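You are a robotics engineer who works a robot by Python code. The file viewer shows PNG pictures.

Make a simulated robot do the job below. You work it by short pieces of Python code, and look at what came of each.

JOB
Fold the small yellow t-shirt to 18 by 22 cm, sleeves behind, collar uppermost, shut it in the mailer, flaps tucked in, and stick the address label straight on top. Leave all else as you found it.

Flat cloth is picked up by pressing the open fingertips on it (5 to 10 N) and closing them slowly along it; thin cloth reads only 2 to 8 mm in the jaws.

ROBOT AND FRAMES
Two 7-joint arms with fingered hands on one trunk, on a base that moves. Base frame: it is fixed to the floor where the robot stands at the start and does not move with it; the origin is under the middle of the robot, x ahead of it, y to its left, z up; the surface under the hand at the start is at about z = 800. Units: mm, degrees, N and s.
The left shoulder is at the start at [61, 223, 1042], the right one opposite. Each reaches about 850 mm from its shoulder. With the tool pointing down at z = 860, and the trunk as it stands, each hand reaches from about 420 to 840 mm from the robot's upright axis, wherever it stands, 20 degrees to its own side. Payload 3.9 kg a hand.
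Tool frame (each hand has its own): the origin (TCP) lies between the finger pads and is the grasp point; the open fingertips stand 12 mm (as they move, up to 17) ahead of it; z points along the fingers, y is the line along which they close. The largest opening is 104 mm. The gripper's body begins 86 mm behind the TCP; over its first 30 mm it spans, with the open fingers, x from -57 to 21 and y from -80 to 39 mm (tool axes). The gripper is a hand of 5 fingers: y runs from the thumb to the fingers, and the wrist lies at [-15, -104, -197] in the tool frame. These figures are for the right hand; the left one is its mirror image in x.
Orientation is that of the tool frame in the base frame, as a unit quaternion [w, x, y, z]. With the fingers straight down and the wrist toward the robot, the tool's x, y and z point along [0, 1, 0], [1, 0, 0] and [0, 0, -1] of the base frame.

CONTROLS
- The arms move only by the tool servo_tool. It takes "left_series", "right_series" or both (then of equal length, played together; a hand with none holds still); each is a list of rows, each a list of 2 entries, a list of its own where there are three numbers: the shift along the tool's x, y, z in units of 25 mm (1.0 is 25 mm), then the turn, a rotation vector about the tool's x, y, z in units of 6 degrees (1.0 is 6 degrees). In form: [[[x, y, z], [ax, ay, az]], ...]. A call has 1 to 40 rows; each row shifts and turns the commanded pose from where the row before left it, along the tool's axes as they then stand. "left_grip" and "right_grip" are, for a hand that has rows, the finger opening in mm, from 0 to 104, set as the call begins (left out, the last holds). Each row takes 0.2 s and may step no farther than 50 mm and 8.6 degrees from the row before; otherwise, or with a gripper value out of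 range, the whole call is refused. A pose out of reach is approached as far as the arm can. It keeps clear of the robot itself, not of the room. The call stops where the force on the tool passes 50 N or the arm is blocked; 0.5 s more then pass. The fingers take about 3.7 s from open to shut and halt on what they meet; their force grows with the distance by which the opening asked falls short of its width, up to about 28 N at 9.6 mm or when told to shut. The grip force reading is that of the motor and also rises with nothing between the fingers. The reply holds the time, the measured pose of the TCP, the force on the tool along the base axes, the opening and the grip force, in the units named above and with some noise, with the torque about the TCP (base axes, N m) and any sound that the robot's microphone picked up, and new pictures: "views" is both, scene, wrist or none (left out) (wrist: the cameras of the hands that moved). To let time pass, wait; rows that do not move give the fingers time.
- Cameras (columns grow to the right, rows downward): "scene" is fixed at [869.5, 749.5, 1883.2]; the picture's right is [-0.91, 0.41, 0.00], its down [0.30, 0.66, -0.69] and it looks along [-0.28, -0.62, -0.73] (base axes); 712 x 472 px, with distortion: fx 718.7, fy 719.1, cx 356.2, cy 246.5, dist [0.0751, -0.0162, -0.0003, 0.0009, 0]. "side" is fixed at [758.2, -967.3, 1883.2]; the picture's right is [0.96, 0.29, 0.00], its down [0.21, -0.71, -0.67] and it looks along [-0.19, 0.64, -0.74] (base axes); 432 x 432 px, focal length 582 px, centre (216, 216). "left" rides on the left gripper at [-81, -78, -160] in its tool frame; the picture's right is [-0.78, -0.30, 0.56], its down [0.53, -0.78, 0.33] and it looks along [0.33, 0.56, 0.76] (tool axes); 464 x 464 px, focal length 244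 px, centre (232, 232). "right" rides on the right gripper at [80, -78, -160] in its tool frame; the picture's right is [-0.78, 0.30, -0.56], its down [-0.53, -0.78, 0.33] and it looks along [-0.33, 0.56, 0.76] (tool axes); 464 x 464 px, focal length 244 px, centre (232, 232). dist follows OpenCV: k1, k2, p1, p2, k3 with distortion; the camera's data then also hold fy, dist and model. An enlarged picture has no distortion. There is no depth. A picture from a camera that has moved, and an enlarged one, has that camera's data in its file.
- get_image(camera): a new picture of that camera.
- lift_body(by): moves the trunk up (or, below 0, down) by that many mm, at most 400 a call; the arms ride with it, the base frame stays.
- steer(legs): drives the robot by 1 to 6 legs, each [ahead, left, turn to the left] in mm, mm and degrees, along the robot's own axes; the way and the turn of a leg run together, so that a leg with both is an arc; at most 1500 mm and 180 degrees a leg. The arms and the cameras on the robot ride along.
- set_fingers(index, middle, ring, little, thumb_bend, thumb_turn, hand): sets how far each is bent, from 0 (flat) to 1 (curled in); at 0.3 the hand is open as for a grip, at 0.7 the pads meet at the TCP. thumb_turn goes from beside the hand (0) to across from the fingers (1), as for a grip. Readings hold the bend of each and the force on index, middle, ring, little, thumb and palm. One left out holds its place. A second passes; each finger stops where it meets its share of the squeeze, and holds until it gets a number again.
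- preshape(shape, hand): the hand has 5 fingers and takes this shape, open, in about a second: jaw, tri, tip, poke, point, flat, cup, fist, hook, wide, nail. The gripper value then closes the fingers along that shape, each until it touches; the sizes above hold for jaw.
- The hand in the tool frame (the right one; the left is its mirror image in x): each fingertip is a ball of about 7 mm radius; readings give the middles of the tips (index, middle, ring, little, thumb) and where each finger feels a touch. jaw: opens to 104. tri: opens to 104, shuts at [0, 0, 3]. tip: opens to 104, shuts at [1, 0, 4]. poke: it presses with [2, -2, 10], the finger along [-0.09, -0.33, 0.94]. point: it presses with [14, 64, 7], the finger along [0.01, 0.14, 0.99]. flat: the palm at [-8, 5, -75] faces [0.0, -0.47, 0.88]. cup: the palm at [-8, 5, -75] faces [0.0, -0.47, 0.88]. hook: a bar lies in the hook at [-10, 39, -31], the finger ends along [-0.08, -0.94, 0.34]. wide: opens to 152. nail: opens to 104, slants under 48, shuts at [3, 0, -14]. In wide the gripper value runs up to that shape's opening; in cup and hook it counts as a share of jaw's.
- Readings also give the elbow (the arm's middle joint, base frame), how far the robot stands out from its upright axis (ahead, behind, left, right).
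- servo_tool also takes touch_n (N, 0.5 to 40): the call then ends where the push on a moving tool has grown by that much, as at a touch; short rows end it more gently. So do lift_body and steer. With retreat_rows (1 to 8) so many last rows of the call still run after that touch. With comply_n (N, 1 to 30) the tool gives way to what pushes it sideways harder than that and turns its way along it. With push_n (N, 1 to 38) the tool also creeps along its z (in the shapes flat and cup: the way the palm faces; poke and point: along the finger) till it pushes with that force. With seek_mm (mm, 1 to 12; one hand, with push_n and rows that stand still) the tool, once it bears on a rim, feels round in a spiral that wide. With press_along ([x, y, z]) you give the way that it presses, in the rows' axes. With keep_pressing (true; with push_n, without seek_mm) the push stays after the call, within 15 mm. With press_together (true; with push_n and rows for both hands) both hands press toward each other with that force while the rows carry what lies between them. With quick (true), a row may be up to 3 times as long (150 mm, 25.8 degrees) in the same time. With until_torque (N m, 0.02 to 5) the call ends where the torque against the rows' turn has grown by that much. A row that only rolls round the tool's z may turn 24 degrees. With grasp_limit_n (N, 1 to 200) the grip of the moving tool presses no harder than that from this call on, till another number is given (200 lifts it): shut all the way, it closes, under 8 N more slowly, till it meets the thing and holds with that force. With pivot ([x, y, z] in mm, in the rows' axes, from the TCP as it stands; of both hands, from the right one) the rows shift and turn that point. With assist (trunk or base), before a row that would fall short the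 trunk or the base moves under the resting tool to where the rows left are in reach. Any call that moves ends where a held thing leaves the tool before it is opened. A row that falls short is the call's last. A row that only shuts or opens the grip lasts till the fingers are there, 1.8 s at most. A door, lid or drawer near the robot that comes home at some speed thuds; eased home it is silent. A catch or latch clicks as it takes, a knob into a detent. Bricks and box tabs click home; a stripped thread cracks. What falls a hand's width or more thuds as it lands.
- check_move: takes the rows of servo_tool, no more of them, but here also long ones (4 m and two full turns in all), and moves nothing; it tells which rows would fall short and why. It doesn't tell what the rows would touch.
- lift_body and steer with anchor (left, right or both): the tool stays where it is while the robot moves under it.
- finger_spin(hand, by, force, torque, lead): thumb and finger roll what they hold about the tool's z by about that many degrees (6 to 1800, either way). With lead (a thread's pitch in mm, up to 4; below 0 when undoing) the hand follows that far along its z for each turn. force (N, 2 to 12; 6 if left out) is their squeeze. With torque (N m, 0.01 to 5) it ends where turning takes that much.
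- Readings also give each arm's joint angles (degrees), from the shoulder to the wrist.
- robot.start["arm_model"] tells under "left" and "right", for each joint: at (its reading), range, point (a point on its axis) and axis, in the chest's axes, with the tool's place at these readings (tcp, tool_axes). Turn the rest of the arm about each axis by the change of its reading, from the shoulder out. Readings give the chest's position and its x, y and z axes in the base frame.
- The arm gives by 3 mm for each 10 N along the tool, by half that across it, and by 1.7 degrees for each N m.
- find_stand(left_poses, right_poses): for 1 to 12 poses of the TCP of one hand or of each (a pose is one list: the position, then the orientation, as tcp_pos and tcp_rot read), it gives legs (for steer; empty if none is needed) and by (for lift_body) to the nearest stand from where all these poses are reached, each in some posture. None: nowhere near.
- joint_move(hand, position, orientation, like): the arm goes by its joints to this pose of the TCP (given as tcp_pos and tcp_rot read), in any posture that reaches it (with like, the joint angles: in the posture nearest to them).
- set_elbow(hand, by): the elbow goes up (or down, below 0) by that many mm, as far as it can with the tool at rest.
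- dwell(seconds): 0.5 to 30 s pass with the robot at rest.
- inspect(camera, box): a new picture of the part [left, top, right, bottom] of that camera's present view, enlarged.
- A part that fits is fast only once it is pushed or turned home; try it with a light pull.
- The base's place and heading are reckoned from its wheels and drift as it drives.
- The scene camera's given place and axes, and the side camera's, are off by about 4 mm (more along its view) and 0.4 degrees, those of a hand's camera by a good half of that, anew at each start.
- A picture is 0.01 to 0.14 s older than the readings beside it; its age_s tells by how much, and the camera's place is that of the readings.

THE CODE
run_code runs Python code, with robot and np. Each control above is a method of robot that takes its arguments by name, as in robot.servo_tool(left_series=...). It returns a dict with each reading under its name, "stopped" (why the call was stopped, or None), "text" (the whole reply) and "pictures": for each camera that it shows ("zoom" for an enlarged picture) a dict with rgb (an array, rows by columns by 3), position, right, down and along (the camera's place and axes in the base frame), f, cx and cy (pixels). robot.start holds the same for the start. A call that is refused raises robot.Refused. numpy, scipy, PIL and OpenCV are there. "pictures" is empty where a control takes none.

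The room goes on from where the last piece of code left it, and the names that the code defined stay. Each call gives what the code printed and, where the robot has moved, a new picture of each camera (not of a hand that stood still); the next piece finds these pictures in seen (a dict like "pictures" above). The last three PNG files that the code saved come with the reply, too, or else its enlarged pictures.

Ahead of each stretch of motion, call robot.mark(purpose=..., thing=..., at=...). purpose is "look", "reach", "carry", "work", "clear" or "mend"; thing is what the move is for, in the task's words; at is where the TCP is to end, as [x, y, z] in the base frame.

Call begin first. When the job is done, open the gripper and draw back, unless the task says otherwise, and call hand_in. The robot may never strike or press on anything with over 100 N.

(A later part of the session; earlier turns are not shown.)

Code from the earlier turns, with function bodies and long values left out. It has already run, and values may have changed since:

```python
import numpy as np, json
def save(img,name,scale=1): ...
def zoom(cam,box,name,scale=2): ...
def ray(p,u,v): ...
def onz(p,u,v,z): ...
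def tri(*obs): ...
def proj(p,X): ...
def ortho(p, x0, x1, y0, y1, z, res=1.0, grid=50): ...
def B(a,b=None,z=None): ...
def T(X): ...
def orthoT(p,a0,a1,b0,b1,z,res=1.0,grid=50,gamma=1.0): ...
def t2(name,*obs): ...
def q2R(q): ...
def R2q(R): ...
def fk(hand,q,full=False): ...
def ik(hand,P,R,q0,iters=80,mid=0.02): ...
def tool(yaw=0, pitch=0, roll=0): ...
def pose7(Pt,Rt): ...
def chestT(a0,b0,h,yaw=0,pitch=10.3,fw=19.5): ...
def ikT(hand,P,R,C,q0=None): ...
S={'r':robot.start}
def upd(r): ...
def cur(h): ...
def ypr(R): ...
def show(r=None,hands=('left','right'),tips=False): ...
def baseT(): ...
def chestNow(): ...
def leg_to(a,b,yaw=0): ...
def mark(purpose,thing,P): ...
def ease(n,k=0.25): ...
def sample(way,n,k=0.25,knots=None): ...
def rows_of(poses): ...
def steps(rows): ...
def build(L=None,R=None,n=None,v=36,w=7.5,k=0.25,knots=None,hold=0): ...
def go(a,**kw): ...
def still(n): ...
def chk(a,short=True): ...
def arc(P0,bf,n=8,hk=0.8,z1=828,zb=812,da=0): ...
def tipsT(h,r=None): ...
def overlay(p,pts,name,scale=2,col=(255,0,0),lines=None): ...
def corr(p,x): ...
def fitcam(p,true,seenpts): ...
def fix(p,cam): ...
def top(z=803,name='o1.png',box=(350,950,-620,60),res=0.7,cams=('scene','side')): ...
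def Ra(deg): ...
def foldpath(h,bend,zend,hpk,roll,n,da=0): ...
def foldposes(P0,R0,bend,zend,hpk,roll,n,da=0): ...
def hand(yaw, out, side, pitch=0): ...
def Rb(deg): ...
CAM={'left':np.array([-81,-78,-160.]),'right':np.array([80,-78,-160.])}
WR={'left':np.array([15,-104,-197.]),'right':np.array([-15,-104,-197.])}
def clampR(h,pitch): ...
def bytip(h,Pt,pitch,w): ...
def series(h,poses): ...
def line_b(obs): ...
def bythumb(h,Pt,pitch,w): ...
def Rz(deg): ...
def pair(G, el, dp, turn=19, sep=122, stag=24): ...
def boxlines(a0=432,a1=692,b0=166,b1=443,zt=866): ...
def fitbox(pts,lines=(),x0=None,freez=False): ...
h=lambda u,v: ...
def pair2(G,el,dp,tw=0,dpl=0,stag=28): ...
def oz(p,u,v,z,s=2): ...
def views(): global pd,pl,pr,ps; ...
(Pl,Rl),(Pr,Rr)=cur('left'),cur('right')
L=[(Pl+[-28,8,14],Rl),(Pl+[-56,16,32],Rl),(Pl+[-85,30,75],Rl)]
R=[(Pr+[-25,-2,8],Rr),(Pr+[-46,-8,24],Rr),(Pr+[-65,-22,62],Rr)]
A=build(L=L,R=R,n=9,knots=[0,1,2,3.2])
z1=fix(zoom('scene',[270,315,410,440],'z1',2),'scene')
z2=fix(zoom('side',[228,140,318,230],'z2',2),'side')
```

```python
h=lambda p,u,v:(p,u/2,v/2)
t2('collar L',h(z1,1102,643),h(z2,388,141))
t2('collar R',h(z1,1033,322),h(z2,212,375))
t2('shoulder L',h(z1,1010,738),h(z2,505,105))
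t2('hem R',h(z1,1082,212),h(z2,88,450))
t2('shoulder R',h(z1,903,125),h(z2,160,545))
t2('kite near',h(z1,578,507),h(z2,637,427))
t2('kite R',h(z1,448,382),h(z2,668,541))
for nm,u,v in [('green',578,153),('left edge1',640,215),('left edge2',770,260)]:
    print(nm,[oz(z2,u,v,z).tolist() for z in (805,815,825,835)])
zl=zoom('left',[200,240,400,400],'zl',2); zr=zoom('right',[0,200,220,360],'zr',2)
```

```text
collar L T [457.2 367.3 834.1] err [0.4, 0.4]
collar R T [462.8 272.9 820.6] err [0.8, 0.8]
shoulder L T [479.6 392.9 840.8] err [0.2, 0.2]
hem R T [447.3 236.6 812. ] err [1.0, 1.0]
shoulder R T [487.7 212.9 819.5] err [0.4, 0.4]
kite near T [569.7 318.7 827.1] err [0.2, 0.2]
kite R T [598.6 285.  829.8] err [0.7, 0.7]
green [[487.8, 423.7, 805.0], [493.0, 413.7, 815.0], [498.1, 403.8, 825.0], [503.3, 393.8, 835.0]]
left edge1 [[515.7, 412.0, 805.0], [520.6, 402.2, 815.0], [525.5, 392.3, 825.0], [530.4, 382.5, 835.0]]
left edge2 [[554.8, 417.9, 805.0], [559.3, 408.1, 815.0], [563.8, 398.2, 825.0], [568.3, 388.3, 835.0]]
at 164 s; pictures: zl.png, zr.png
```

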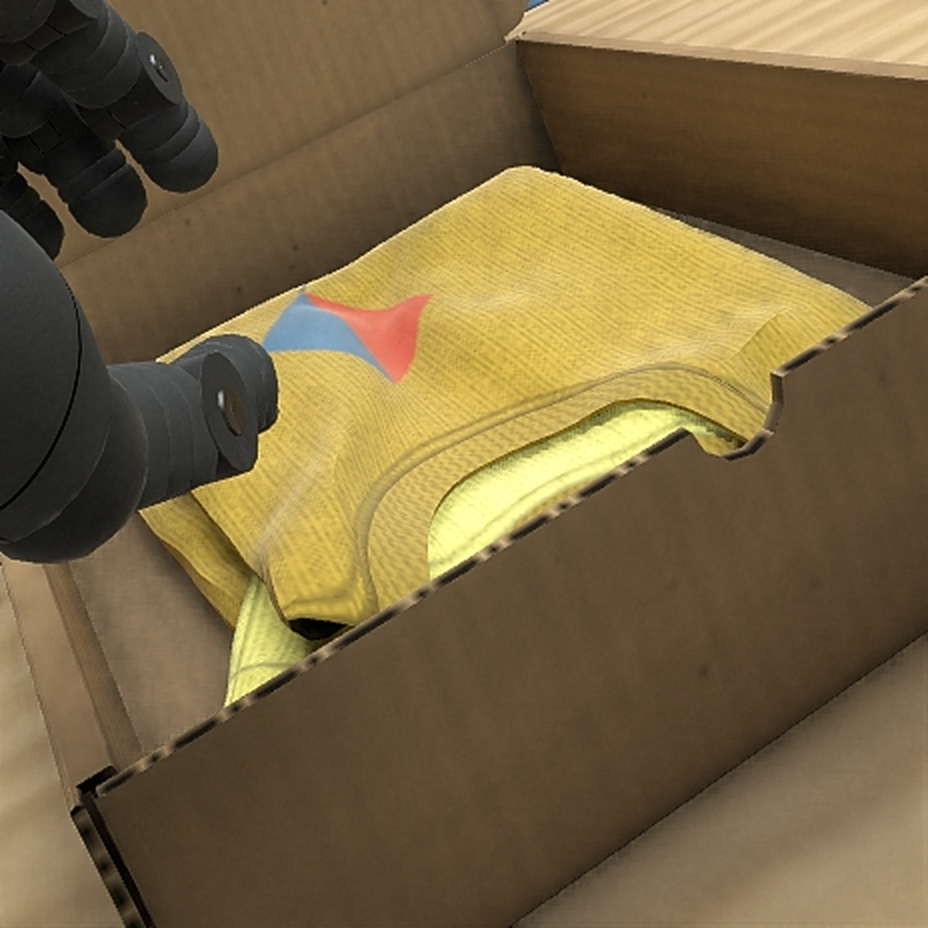

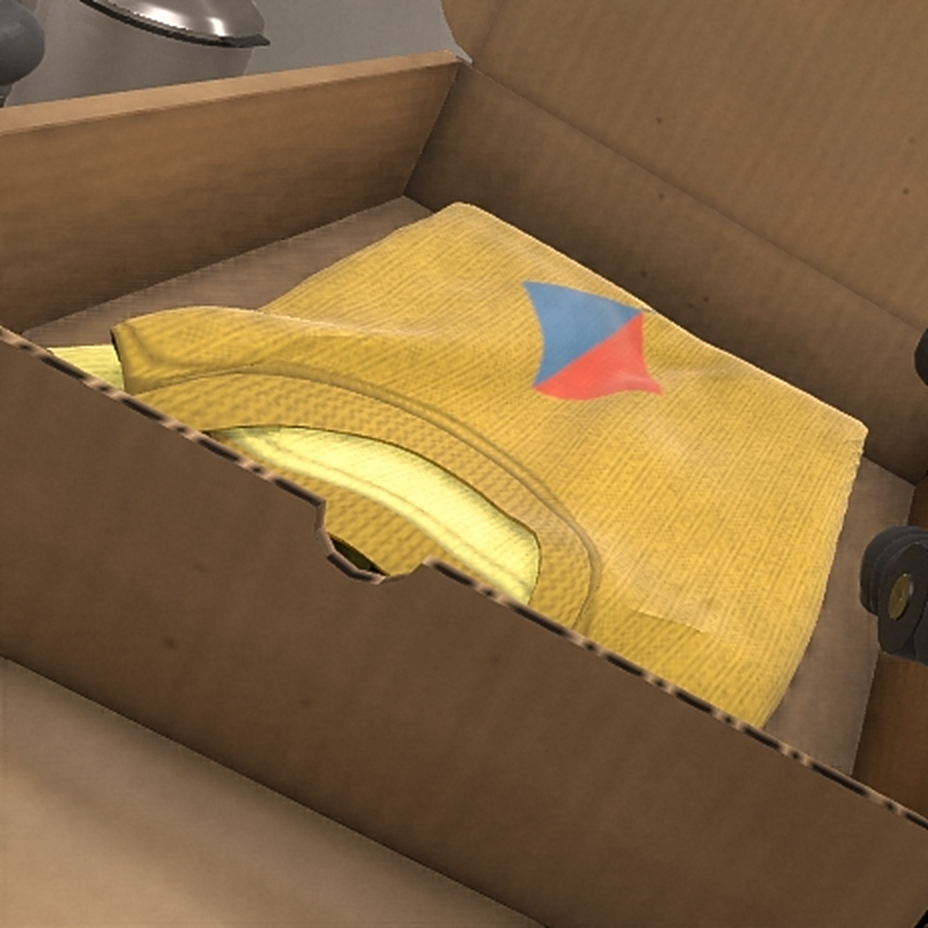

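```python
for nm,u,v in [('low edge1',140,510),('low edge2',185,570),('low edge3',232,627),('green1',232,645),('green2',224,705),('top edge',190,492),('top edge2',255,570),('floor/wall',60,570),('floor/wall2',140,755),('R corner',525,168),('R edge',700,232),('R edge2',860,300)]:
    print('L',nm,[oz(zl,u,v,z).tolist() for z in (803,812,822,832)])
for nm,u,v in [('R corner',866,432),('R edge',840,550),('R edge2',810,650),('R edge3',762,725),('floor/wall',912,490),('floor/wall2',852,775),('L corner',458,204),('Ledge',262,310),('green',50,348),('floorL',403,197),('floorL2',25,330)]:
    print('R',nm,[oz(zr,u,v,z).tolist() for z in (803,812,822,832)])
for nm,u,v in [('crease Lcorner',195,898),('top Ledge',280,828),('top Ledge2',600,790),('low edge',600,868),('R edge',600,107),('R corner',197,132)]:
    print('S',nm,[oz(z1,u,v,z).tolist() for z in (803,812,822,832)])
```

```text
L low edge1 [[615.2, 396.1, 803.0], [599.6, 396.9, 812.0], [582.3, 397.8, 822.0], [564.9, 398.7, 832.0]]
L low edge2 [[572.4, 393.5, 803.0], [558.6, 394.4, 812.0], [543.3, 395.4, 822.0], [528.0, 396.4, 832.0]]
L low edge3 [[538.3, 390.5, 803.0], [526.0, 391.6, 812.0], [512.4, 392.7, 822.0], [498.7, 393.9, 832.0]]
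L green1 [[531.9, 393.0, 803.0], [519.9, 394.0, 812.0], [506.6, 395.0, 822.0], [493.3, 396.1, 832.0]]
L green2 [[514.1, 402.5, 803.0], [502.9, 403.0, 812.0], [490.4, 403.6, 822.0], [477.9, 404.2, 832.0]]
L top edge [[609.4, 378.7, 803.0], [594.0, 380.2, 812.0], [577.0, 382.0, 822.0], [559.9, 383.7, 832.0]]
L top edge2 [[554.8, 376.2, 803.0], [541.8, 377.9, 812.0], [527.4, 379.7, 822.0], [512.9, 381.6, 832.0]]
L floor/wall [[607.4, 428.0, 803.0], [592.2, 427.4, 812.0], [575.2, 426.8, 822.0], [558.2, 426.1, 832.0]]
L floor/wall2 [[514.8, 426.3, 803.0], [503.5, 425.8, 812.0], [491.0, 425.2, 822.0], [478.5, 424.6, 832.0]]
L R corner [[709.3, 165.4, 803.0], [689.6, 176.2, 812.0], [667.7, 188.3, 822.0], [645.8, 200.3, 832.0]]
L R edge [[591.0, 173.6, 803.0], [576.4, 184.1, 812.0], [560.2, 195.7, 822.0], [544.0, 207.4, 832.0]]
L R edge2 [[517.1, 182.5, 803.0], [505.7, 192.6, 812.0], [493.1, 203.9, 822.0], [480.5, 215.1, 832.0]]
R R corner [[704.3, 199.2, 803.0], [685.8, 201.2, 812.0], [665.3, 203.4, 822.0], [644.8, 205.6, 832.0]]
R R edge [[605.0, 193.7, 803.0], [590.7, 195.9, 812.0], [574.7, 198.4, 822.0], [558.7, 200.8, 832.0]]
R R edge2 [[544.8, 193.1, 803.0], [532.9, 195.3, 812.0], [519.7, 197.8, 822.0], [506.5, 200.3, 832.0]]
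R R edge3 [[505.2, 200.0, 803.0], [495.0, 202.0, 812.0], [483.6, 204.1, 822.0], [472.2, 206.3, 832.0]]
R floor/wall [[676.4, 170.2, 803.0], [659.1, 173.4, 812.0], [639.9, 176.9, 822.0], [620.7, 180.5, 832.0]]
R floor/wall2 [[504.5, 169.6, 803.0], [494.3, 172.8, 812.0], [482.9, 176.4, 822.0], [471.6, 179.9, 832.0]]
R L corner [[698.8, 410.9, 803.0], [680.6, 404.1, 812.0], [660.3, 396.6, 822.0], [640.1, 389.1, 832.0]]
R Ledge [[563.0, 401.5, 803.0], [550.4, 395.1, 812.0], [536.3, 388.1, 822.0], [522.3, 381.0, 832.0]]
R green [[504.6, 417.8, 803.0], [494.4, 410.8, 812.0], [483.0, 403.0, 822.0], [471.6, 395.2, 832.0]]
R floorL [[678.6, 425.1, 803.0], [661.2, 417.8, 812.0], [641.9, 409.6, 822.0], [622.5, 401.5, 832.0]]
R floorL2 [[506.1, 426.3, 803.0], [495.8, 418.9, 812.0], [484.4, 410.7, 822.0], [472.9, 402.5, 832.0]]
S crease Lcorner [[657.6, 396.2, 803.0], [656.8, 401.3, 812.0], [655.9, 406.9, 822.0], [655.0, 412.5, 832.0]]
S top Ledge [[639.0, 380.6, 803.0], [638.4, 385.8, 812.0], [637.7, 391.5, 822.0], [637.0, 397.3, 832.0]]
S top Ledge2 [[568.4, 376.7, 803.0], [568.4, 381.9, 812.0], [568.3, 387.7, 822.0], [568.3, 393.5, 832.0]]
S low edge [[569.3, 395.8, 803.0], [569.3, 400.9, 812.0], [569.2, 406.5, 822.0], [569.1, 412.2, 832.0]]
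S R edge [[559.6, 189.2, 803.0], [559.6, 196.0, 812.0], [559.6, 203.5, 822.0], [559.6, 211.0, 832.0]]
S R corner [[657.8, 189.0, 803.0], [657.0, 195.8, 812.0], [656.1, 203.3, 822.0], [655.2, 210.9, 832.0]]
at 164 s; pictures: none, as the robot has not moved
```

```python
am=robot.start['arm_model']
for k in ('left',):
    print(am[k] if not isinstance(am[k],dict) else {kk:(vv if kk!='joints' else [(j['at'],j['range']) for j in vv]) for kk,vv in am[k].items()})
def flatR(h,theta,toe=0,lean=0):
    # flat hand, palm inward; theta: fingers below the horizontal; toe: fingers turned inward (about vertical); lean: fingertips tipped inward about the a axis
    s=1 if h=='left' else -1
    n=np.array([0,-s,0.]); f=np.array([np.cos(np.radians(theta)),0,-np.sin(np.radians(theta))])
    y=0.883*f-0.469*n; z=0.469*f+0.883*n; y/=np.linalg.norm(y); z/=np.linalg.norm(z)
    return Rz(-s*toe)@Ra(-s*lean)@np.array([np.cross(y,z),y,z]).T
C=chestNow()
for th in (40,50,60,70,80):
    for h_,b in (('left',412),('right',183)):
        R_=flatR(h_,th); tip=np.array([11 if h_=='left' else -11,106,-19.])
        for a in (630,510):
            q,ep,er,mg,pts=ikT(h_,np.array([a,b,812])-R_@tip,R_,C,S['r'][h_+'_joints'] if h_+'_joints' in S['r'] else None)
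            print(th,h_,a,np.round(q),round(ep,1),round(er,1),round(mg,1))
print([k for k in S['r'].keys()])
```

```text
{'at': [121.68, 7.99, -81.41, 92.1, 74.76, -96.67, 82.11], 'range': [[-66.0, 170.0], [-23.0, 147.0], [-147.0, 147.0], [2.0, 144.0], [-164.0, 164.0], [-115.0, 115.0], [-172.0, 172.0]], 'point': [[39.1, 155.5, 0.2], [39.1, 225.0, 0.1], [121.9, 238.8, 51.2], [315.9, 251.2, 174.6], [333.4, 158.1, 202.8], [334.8, -44.1, 240.2], [375.2, -44.2, 202.9]], 'axis': [[-0.0003, -1.0, 0.0019], [-0.5259, 0.0018, 0.8505], [-0.8423, -0.1396, -0.5206], [0.5376, -0.1497, -0.8298], [-0.007, 0.9833, -0.182], [-0.6722, -0.1394, -0.7271], [-0.7345, 0.0022, 0.6786]], 'slides': [False, False, False, False, False, False, False], 'tcp': [472.8, -59.6, 64.8], 'tool_axes': [[0.0002, 1.0, -0.003], [0.984, 0.0003, 0.1782], [0.1782, -0.003, -0.984]]}
40 left 630 [ 13.  12. -24.  96.  21. -49. 103.] 0.0 0.0 34.5
40 left 510 [ -7.  13. -23. 118.  12. -51. 106.] 0.0 0.0 26.3
40 right 630 [ 14.  16. -23.  96.  29. -48.  99.] 0.0 0.0 39.3
40 right 510 [ -7.  19. -20. 118.  21. -49. 103.] 0.0 0.0 26.3
50 left 630 [ 21.  13. -26.  94.  27. -61. 108.] 0.0 0.0 35.5
50 left 510 [  1.  13. -23. 117.  18. -66. 111.] 0.0 0.0 26.5
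50 right 630 [ 21.  17. -25.  93.  34. -60. 105.] 0.0 0.0 40.2
50 right 510 [  1.  19. -21. 117.  26. -64. 108.] 0.0 0.0 26.5
60 left 630 [ 29.  14. -29.  88.  35. -70. 113.] 0.0 0.0 36.9
60 left 510 [ 10.  15. -25. 114.  26. -78. 117.] 0.0 0.0 29.7
60 right 630 [ 30.  18. -29.  88.  41. -69. 109.] 0.0 0.0 41.3
60 right 510 [ 11.  22. -24. 114.  33. -75. 115.] 0.0 0.0 29.9
70 left 630 [ 39.  15. -34.  79.  44. -76. 116.] 0.0 0.0 38.0
70 left 510 [ 20.  19. -30. 108.  37. -84. 125.] 0.0 0.0 30.7
70 right 630 [ 40.  19. -35.  78.  50. -75. 113.] 0.0 0.0 40.3
70 right 510 [ 21.  25. -30. 108.  44. -81. 123.] 0.0 0.0 33.7
80 left 630 [ 49.  14. -40.  66.  55. -79. 117.] 0.0 0.0 35.5
80 left 510 [ 31.  22. -37. 100.  49. -87. 131.] 0.0 0.0 28.4
80 right 630 [ 50.  17. -41.  65.  59. -79. 113.] 0.0 0.0 35.9
80 right 510 [ 33.  28. -38.  99.  56. -84. 128.] 0.0 0.0 31.1
['stopped', 'text', 'time_s', 'left_tcp_pos', 'left_tcp_rot', 'left_contact_force', 'left_torque', 'left_width', 'left_gripper_force', 'left_shape', 'left_bend', 'left_finger forces', 'left_fingertips', 'left_joint angles', 'left_elbow', 'right_tcp_pos', 'right_tcp_rot', 'right_contact_force', 'right_torque', 'right_width', 'right_gripper_force', 'right_shape', 'right_bend', 'right_finger forces', 'right_fingertips', 'right_joint angles', 'right_elbow', "left joints allow a turn about the tool's z of", "right joints allow a turn about the tool's z of", 'trunk travel left (down, up)', 'robot x, y, heading', 'stands out', 'chest position', 'chest axes', 'pictures']
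at 164 s; pictures: none, as the robot has not moved
```

```python
mark('reach','sides of the folded t-shirt',[600,412,900])
try:
    r=upd(robot.preshape(shape='flat',hand='both'))
except robot.Refused as e:
    print('refused',e)
    r=upd(robot.preshape(shape='flat',hand='left')); r=upd(robot.preshape(shape='flat',hand='right'))
print(r['text'])
views()
```

```text
refused no such shape or hand
time_s: 166.0
left_tcp_pos: [542.4, 211.8, 942.0]
left_tcp_rot: [0.418, 0.836, 0.354, 0.028]
left_contact_force: [0.1, 0.4, -0.2]
left_torque: [-0.04, -0.01, -0.05]
left_width: 0.0
left_gripper_force: 0.1
left_shape: flat
left_bend: [0.0, 0.0, 0.0, 0.02, 0.32, 0.0]
left_finger forces: [0.0, 0.0, 0.0, 0.0, 0.1, 0.0]
left_fingertips: [[-11.8, 96.1, -25.5], [11.2, 106.0, -19.3], [33.3, 97.6, -23.6], [53.9, 74.1, -33.9], [-42.1, 56.7, -47.1]]
left_joint angles: [-4.3, 39.7, -36.2, 125.7, -32.3, -20.0, 74.7]
left_elbow: [311.0, 676.0, 982.0]
right_tcp_pos: [477.0, 50.8, 943.0]
right_tcp_rot: [0.225, 0.718, 0.602, 0.268]
right_contact_force: [0.0, -0.4, 0.2]
right_torque: [0.02, 0.01, 0.05]
right_width: 0.0
right_gripper_force: 0.0
right_shape: flat
right_bend: [0.02, 0.05, 0.06, 0.07, 0.33, 0.05]
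right_finger forces: [0.0, 0.1, 0.1, 0.0, 0.0, 0.0]
right_fingertips: [[11.0, 93.0, -19.9], [-11.0, 100.5, -12.6], [-31.2, 91.9, -17.7], [-55.1, 72.2, -31.2], [44.8, 55.3, -47.4]]
right_joint angles: [-6.1, 34.4, -37.2, 133.4, -31.7, -44.9, 60.7]
right_elbow: [7.0, -87.0, 965.0]
trunk travel left (down, up): [-356.0, 36.0]
robot x, y, heading: [152.6, 283.7, -21.1]
stands out: [470.0, 330.0, 500.0, 470.0]
chest position: [125.5, 293.7, 1241.5]
chest axes: [[0.9338, -0.3578, -0.0047], [0.3578, 0.9338, -0.0001], [0.0044, -0.0016, 1.0]]
at 166 s; pictures: scene, right, left, side, zs.png, zd.png, hands.png
```

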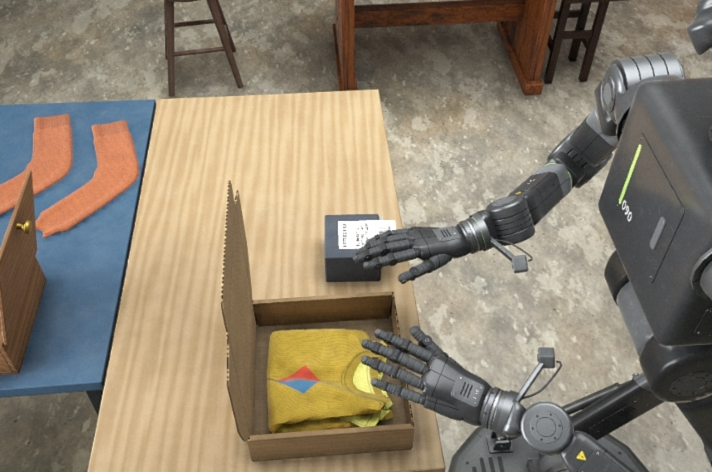

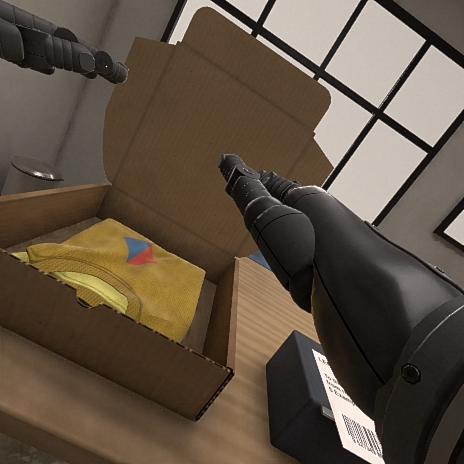

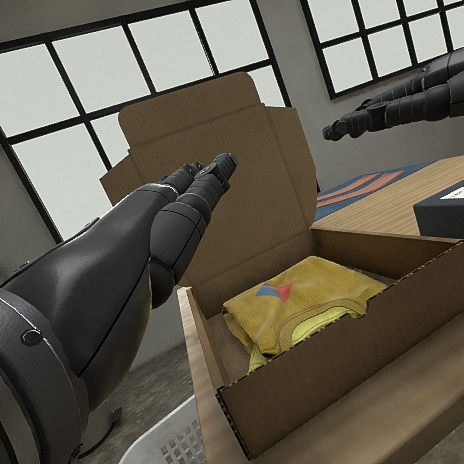

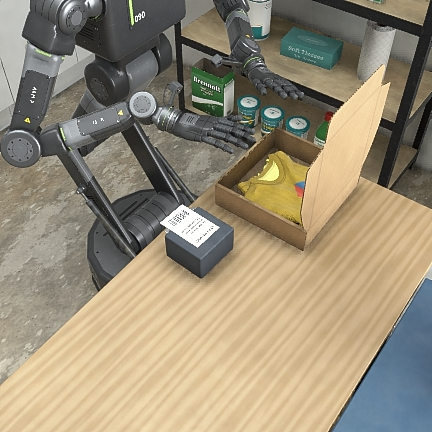

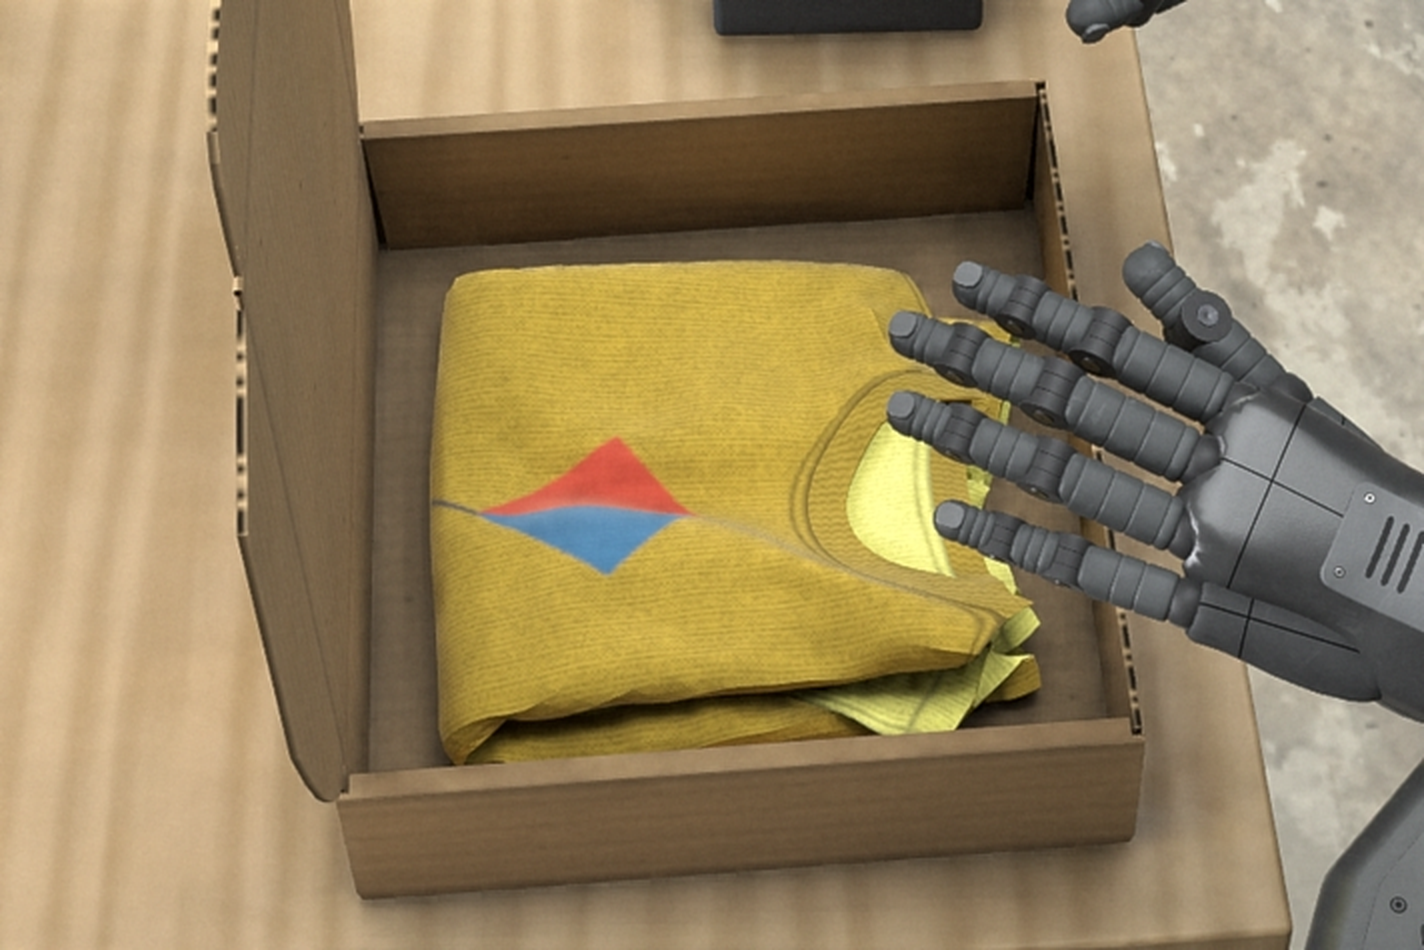

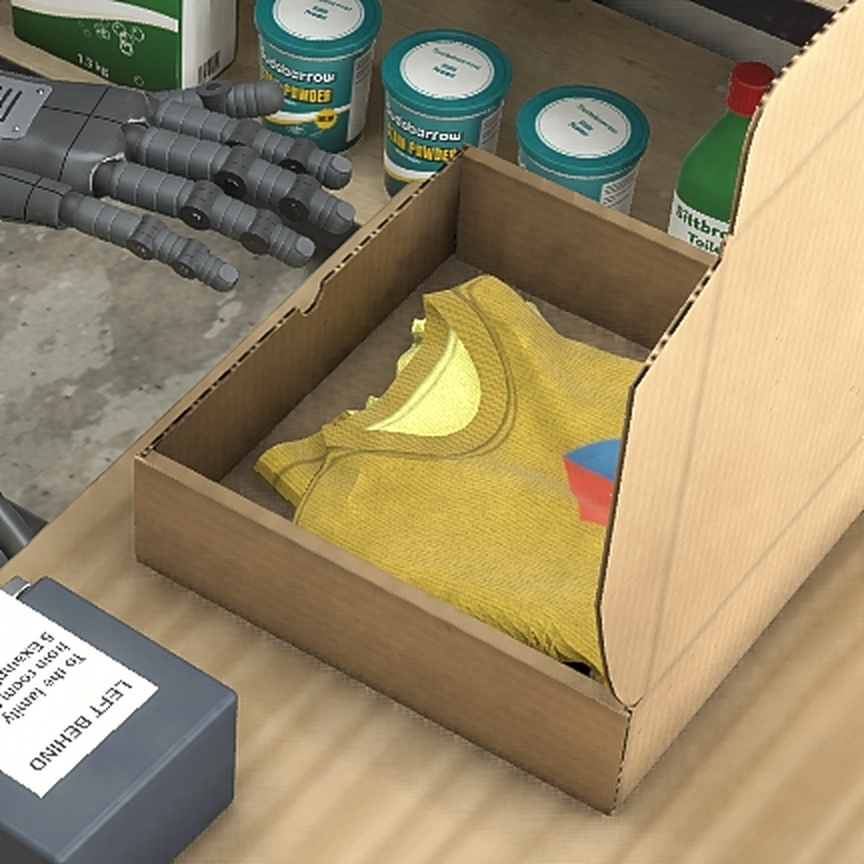

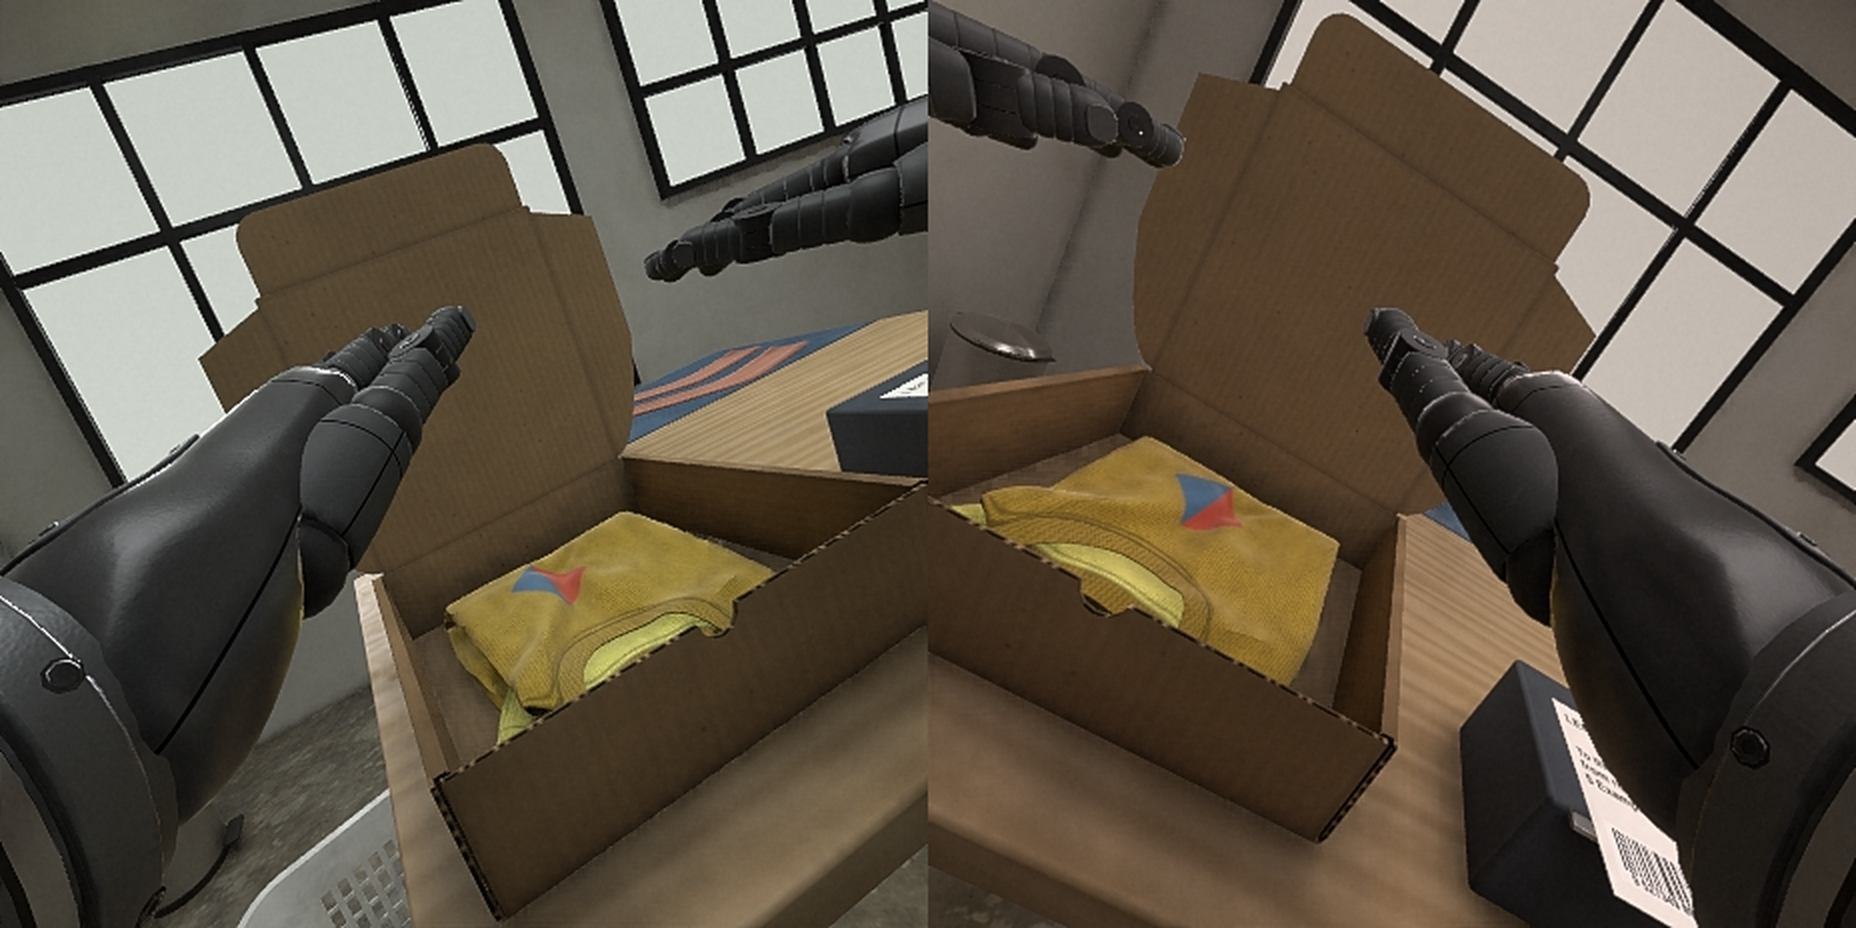

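```python
FT={'left':np.array([[-11.8,96.1,-25.5],[11.2,106,-19.3],[33.3,97.6,-23.6],[53.9,74.1,-33.9],[-42.1,56.7,-47.1]])}
FT['right']=FT['left']*[-1,1,1]
def flatP(h,P,theta,toe=0,lean=0,i=2):
    R_=flatR(h,theta,toe,lean); return (np.array(P,float)-R_@FT[h][i],R_)
for h_ in ('left','right'):
    P_,R_=flatP(h_,[520,417 if h_=='left' else 182,811.5],60,0,-2)
    print(h_,(FT[h_]@R_.T+P_).round(1), 'wrist',(P_+R_@WR[h_]).round(),'cam',(P_+R_@CAM[h_]).round())
HL=flatP('left',[520,417,890],60,0,-2); HR=flatP('right',[520,182,890],60,0,-2)
A=build(L=[HL],R=[HR]); chk(A)
for h_,H in (('left',HL),('right',HR)):
    for P_,R_ in sample([cur(h_),H],8):
        t=FT[h_]@R_.T+P_; print(h_,t[:,2].min().round(),t[1].round(),(P_+R_@CAM[h_]).round(),(P_+R_@WR[h_]).round())
```

```text
left [[557.9 417.1 836. ]
 [543.9 417.  814.4]
 [520.  417.  811.5]
 [489.4 414.7 823.3]
 [561.7 415.8 890. ]] wrist [ 406.  467. 1047.] cam [ 509.  446. 1060.]
right [[557.9 181.9 836. ]
 [543.9 182.  814.4]
 [520.  182.  811.5]
 [489.4 184.3 823.3]
 [561.7 183.2 890. ]] wrist [ 406.  132. 1047.] cam [ 509.  153. 1059.]
{'left_series': (19, array([5.8, 7.5])), 'right_series': (19, array([6.3, 7.3]))} every row is in reach
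left 1004.0 [ 503.  385. 1028.] [ 256.  414. 1010.] [266. 519. 991.]
left 997.0 [ 514.  391. 1023.] [ 265.  408. 1025.] [ 268.  511. 1000.]
left 982.0 [ 535.  404. 1010.] [ 290.  398. 1056.] [ 276.  497. 1019.]
left 961.0 [553. 417. 989.] [ 327.  393. 1091.] [ 292.  481. 1044.]
left 940.0 [563. 427. 963.] [ 371.  396. 1119.] [ 313.  471. 1070.]
left 922.0 [565. 431. 938.] [ 417.  407. 1137.] [ 340.  465. 1092.]
left 905.0 [558. 429. 914.] [ 462.  423. 1144.] [ 370.  463. 1111.]
left 894.0 [549. 422. 899.] [ 495.  439. 1141.] [ 395.  466. 1122.]
left 890.0 [544. 417. 893.] [ 509.  446. 1138.] [ 406.  467. 1126.]
right 1010.0 [ 502.  205. 1025.] [ 256.  246. 1023.] [ 234.  143. 1023.]
right 1004.0 [ 511.  198. 1021.] [ 268.  249. 1038.] [ 241.  148. 1032.]
right 990.0 [ 529.  185. 1009.] [ 297.  252. 1070.] [ 259.  156. 1053.]
right 969.0 [545. 171. 988.] [ 338.  247. 1104.] [ 285.  161. 1077.]
right 948.0 [554. 162. 964.] [ 383.  233. 1130.] [ 314.  160. 1098.]
right 928.0 [556. 160. 939.] [ 427.  211. 1145.] [ 344.  155. 1113.]
right 908.0 [553. 166. 915.] [ 468.  185. 1148.] [ 374.  145. 1123.]
right 895.0 [547. 176. 899.] [ 497.  163. 1143.] [ 396.  136. 1126.]
right 890.0 [544. 182. 893.] [ 509.  153. 1138.] [ 406.  132. 1126.]
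at 166 s; pictures: scene, side
```

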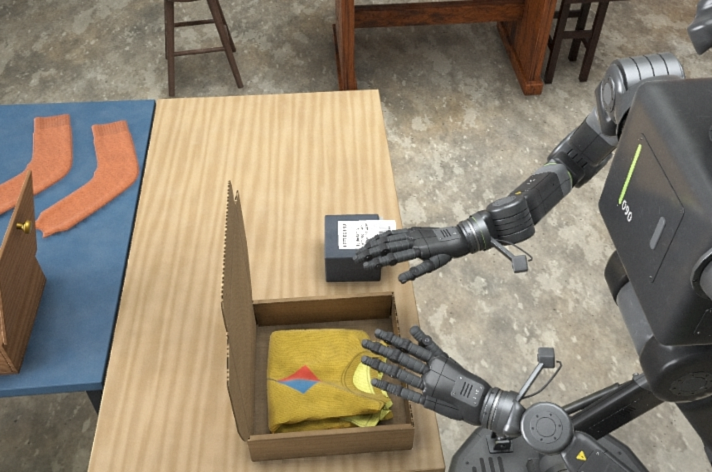

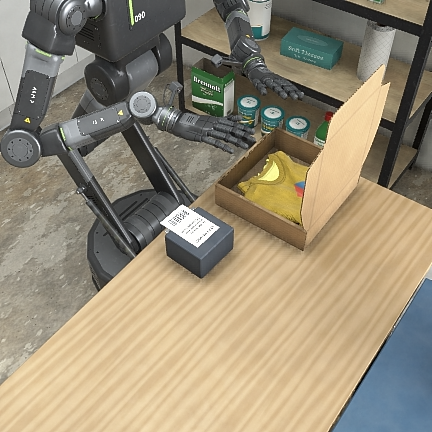

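```python
f_=np.array([0,.883,.469]); n_=np.array([0,-.469,.883])
za=zoom('left',[300,80,464,170],'za',2); zb=zoom('right',[0,10,140,110],'zb',2)
for p,h_,nm in ((za,'right','za.png'),(zb,'left','zb.png')):
    P_,R_=cur(h_); lines=[]
    for dn in (-10,0,10):
        lines.append([P_+R_@(FT[h_][0]-k*f_+dn*n_) for k in (0,50,100,150)])
    overlay(p,[P_+R_@t for t in FT[h_]]+[P_+R_@(FT[h_][0]-k*f_) for k in (30,60,90,120)],nm,2,lines=lines)
```

```text
at 166 s; pictures: za.png, zb.png
```

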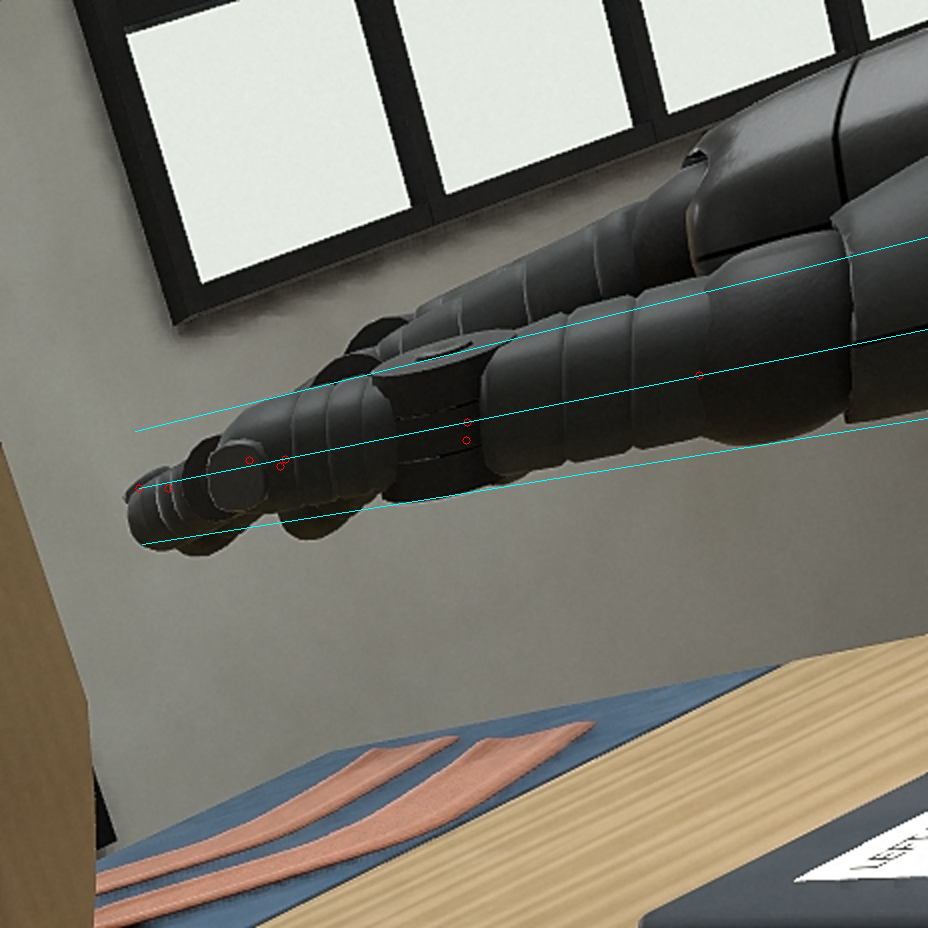

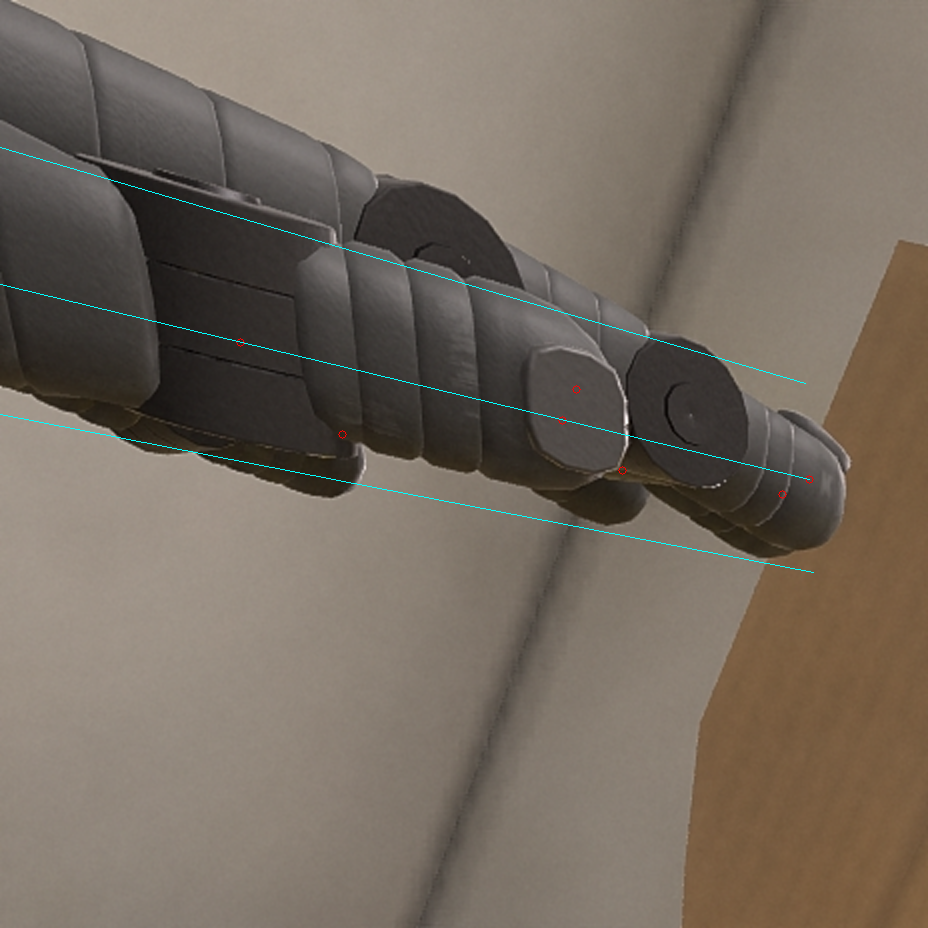

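```python
def flatR(h,theta,toe=0,lean=0):
    s=1 if h=='left' else -1
    n=np.array([0,-s,0.]); f=np.array([np.cos(np.radians(theta)),0,-np.sin(np.radians(theta))])
    c_,s_=np.cos(np.radians(41)),np.sin(np.radians(41))
    y=c_*f-s_*n; z=s_*f+c_*n
    return Rz(-s*toe)@Ra(-s*lean)@np.array([np.cross(y,z),y,z]).T
for h_ in ('left','right'):
    P_,R_=flatP(h_,[520,417.5 if h_=='left' else 182,811.5],60,0,-3)
    print(h_,(FT[h_]@R_.T+P_).round(1), 'wrist',(P_+R_@WR[h_]).round(),'cam',(P_+R_@CAM[h_]).round())
HL=flatP('left',[520,417.5,885],60,0,-3); HR=flatP('right',[520,182,885],60,0,-3)
A=build(L=[HL],R=[HR],w=8.2); chk(A)
mark('reach','sides of the folded t-shirt',HL[0])
r=go(A); views(); print(tipsT('left').round(1),tipsT('right').round(1))
```

```text
left [[557.9 416.7 836.1]
 [543.7 419.6 814.7]
 [520.  417.5 811.5]
 [489.9 409.3 822. ]
 [562.2 404.3 888.7]] wrist [ 403.  404. 1051.] cam [ 508.  392. 1060.]
right [[557.9 182.8 836.1]
 [543.7 179.9 814.7]
 [520.  182.  811.5]
 [489.9 190.2 822. ]
 [562.2 195.2 888.7]] wrist [ 403.  196. 1051.] cam [ 507.  207. 1059.]
{'left_series': (17, array([7.3, 8.1])), 'right_series': (17, array([7.9, 7.7]))} every row is in reach
t 170.7 stopped: None
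  left P [519.1 332.1 948.3] x[-0.87  0.03 -0.5 ] y[ 0.38  0.68 -0.62] z[ 0.32 -0.73 -0.6 ] F [-0.2  0.2 -0.1] w 0.0 gf 0.2 ff [0.1, 0.0, 0.0, 0.0, 0.0, 0.0]
      q [28.5, 12.1, -36.5, 112.4, 16.3, -97.7, 130.1] elbow [230.2 595.6 965. ]
  right P [519.4 266.7 947.3] x[0.87 0.03 0.5 ] y[ 0.38 -0.69 -0.62] z[ 0.33  0.72 -0.61] F [ 0.3 -0.1  0.2] w 0.0 gf 0.1 ff [0.0, 0.0, 0.0, 0.1, 0.0, 0.0]
      q [24.8, 10.8, -29.8, 113.6, 15.1, -98.1, 121.7] elbow [204.2  41.3 955. ]
   | left joints allow a turn about the tool's z of: [360.0, -60.0]
   | right joints allow a turn about the tool's z of: [60.0, -360.0]
[[557.3 415.8 908.9]
 [543.2 419.  888.2]
 [519.4 416.9 885.1]
 [489.3 408.9 895.8]
 [559.8 403.5 962. ]] [[557.  187.7 909.1]
 [543.8 179.  888.2]
 [519.7 181.  885.2]
 [488.2 186.8 894.8]
 [559.5 194.2 960.5]]
at 171 s; pictures: scene, right, left, side, zs.png, zd.png, hands.png
```

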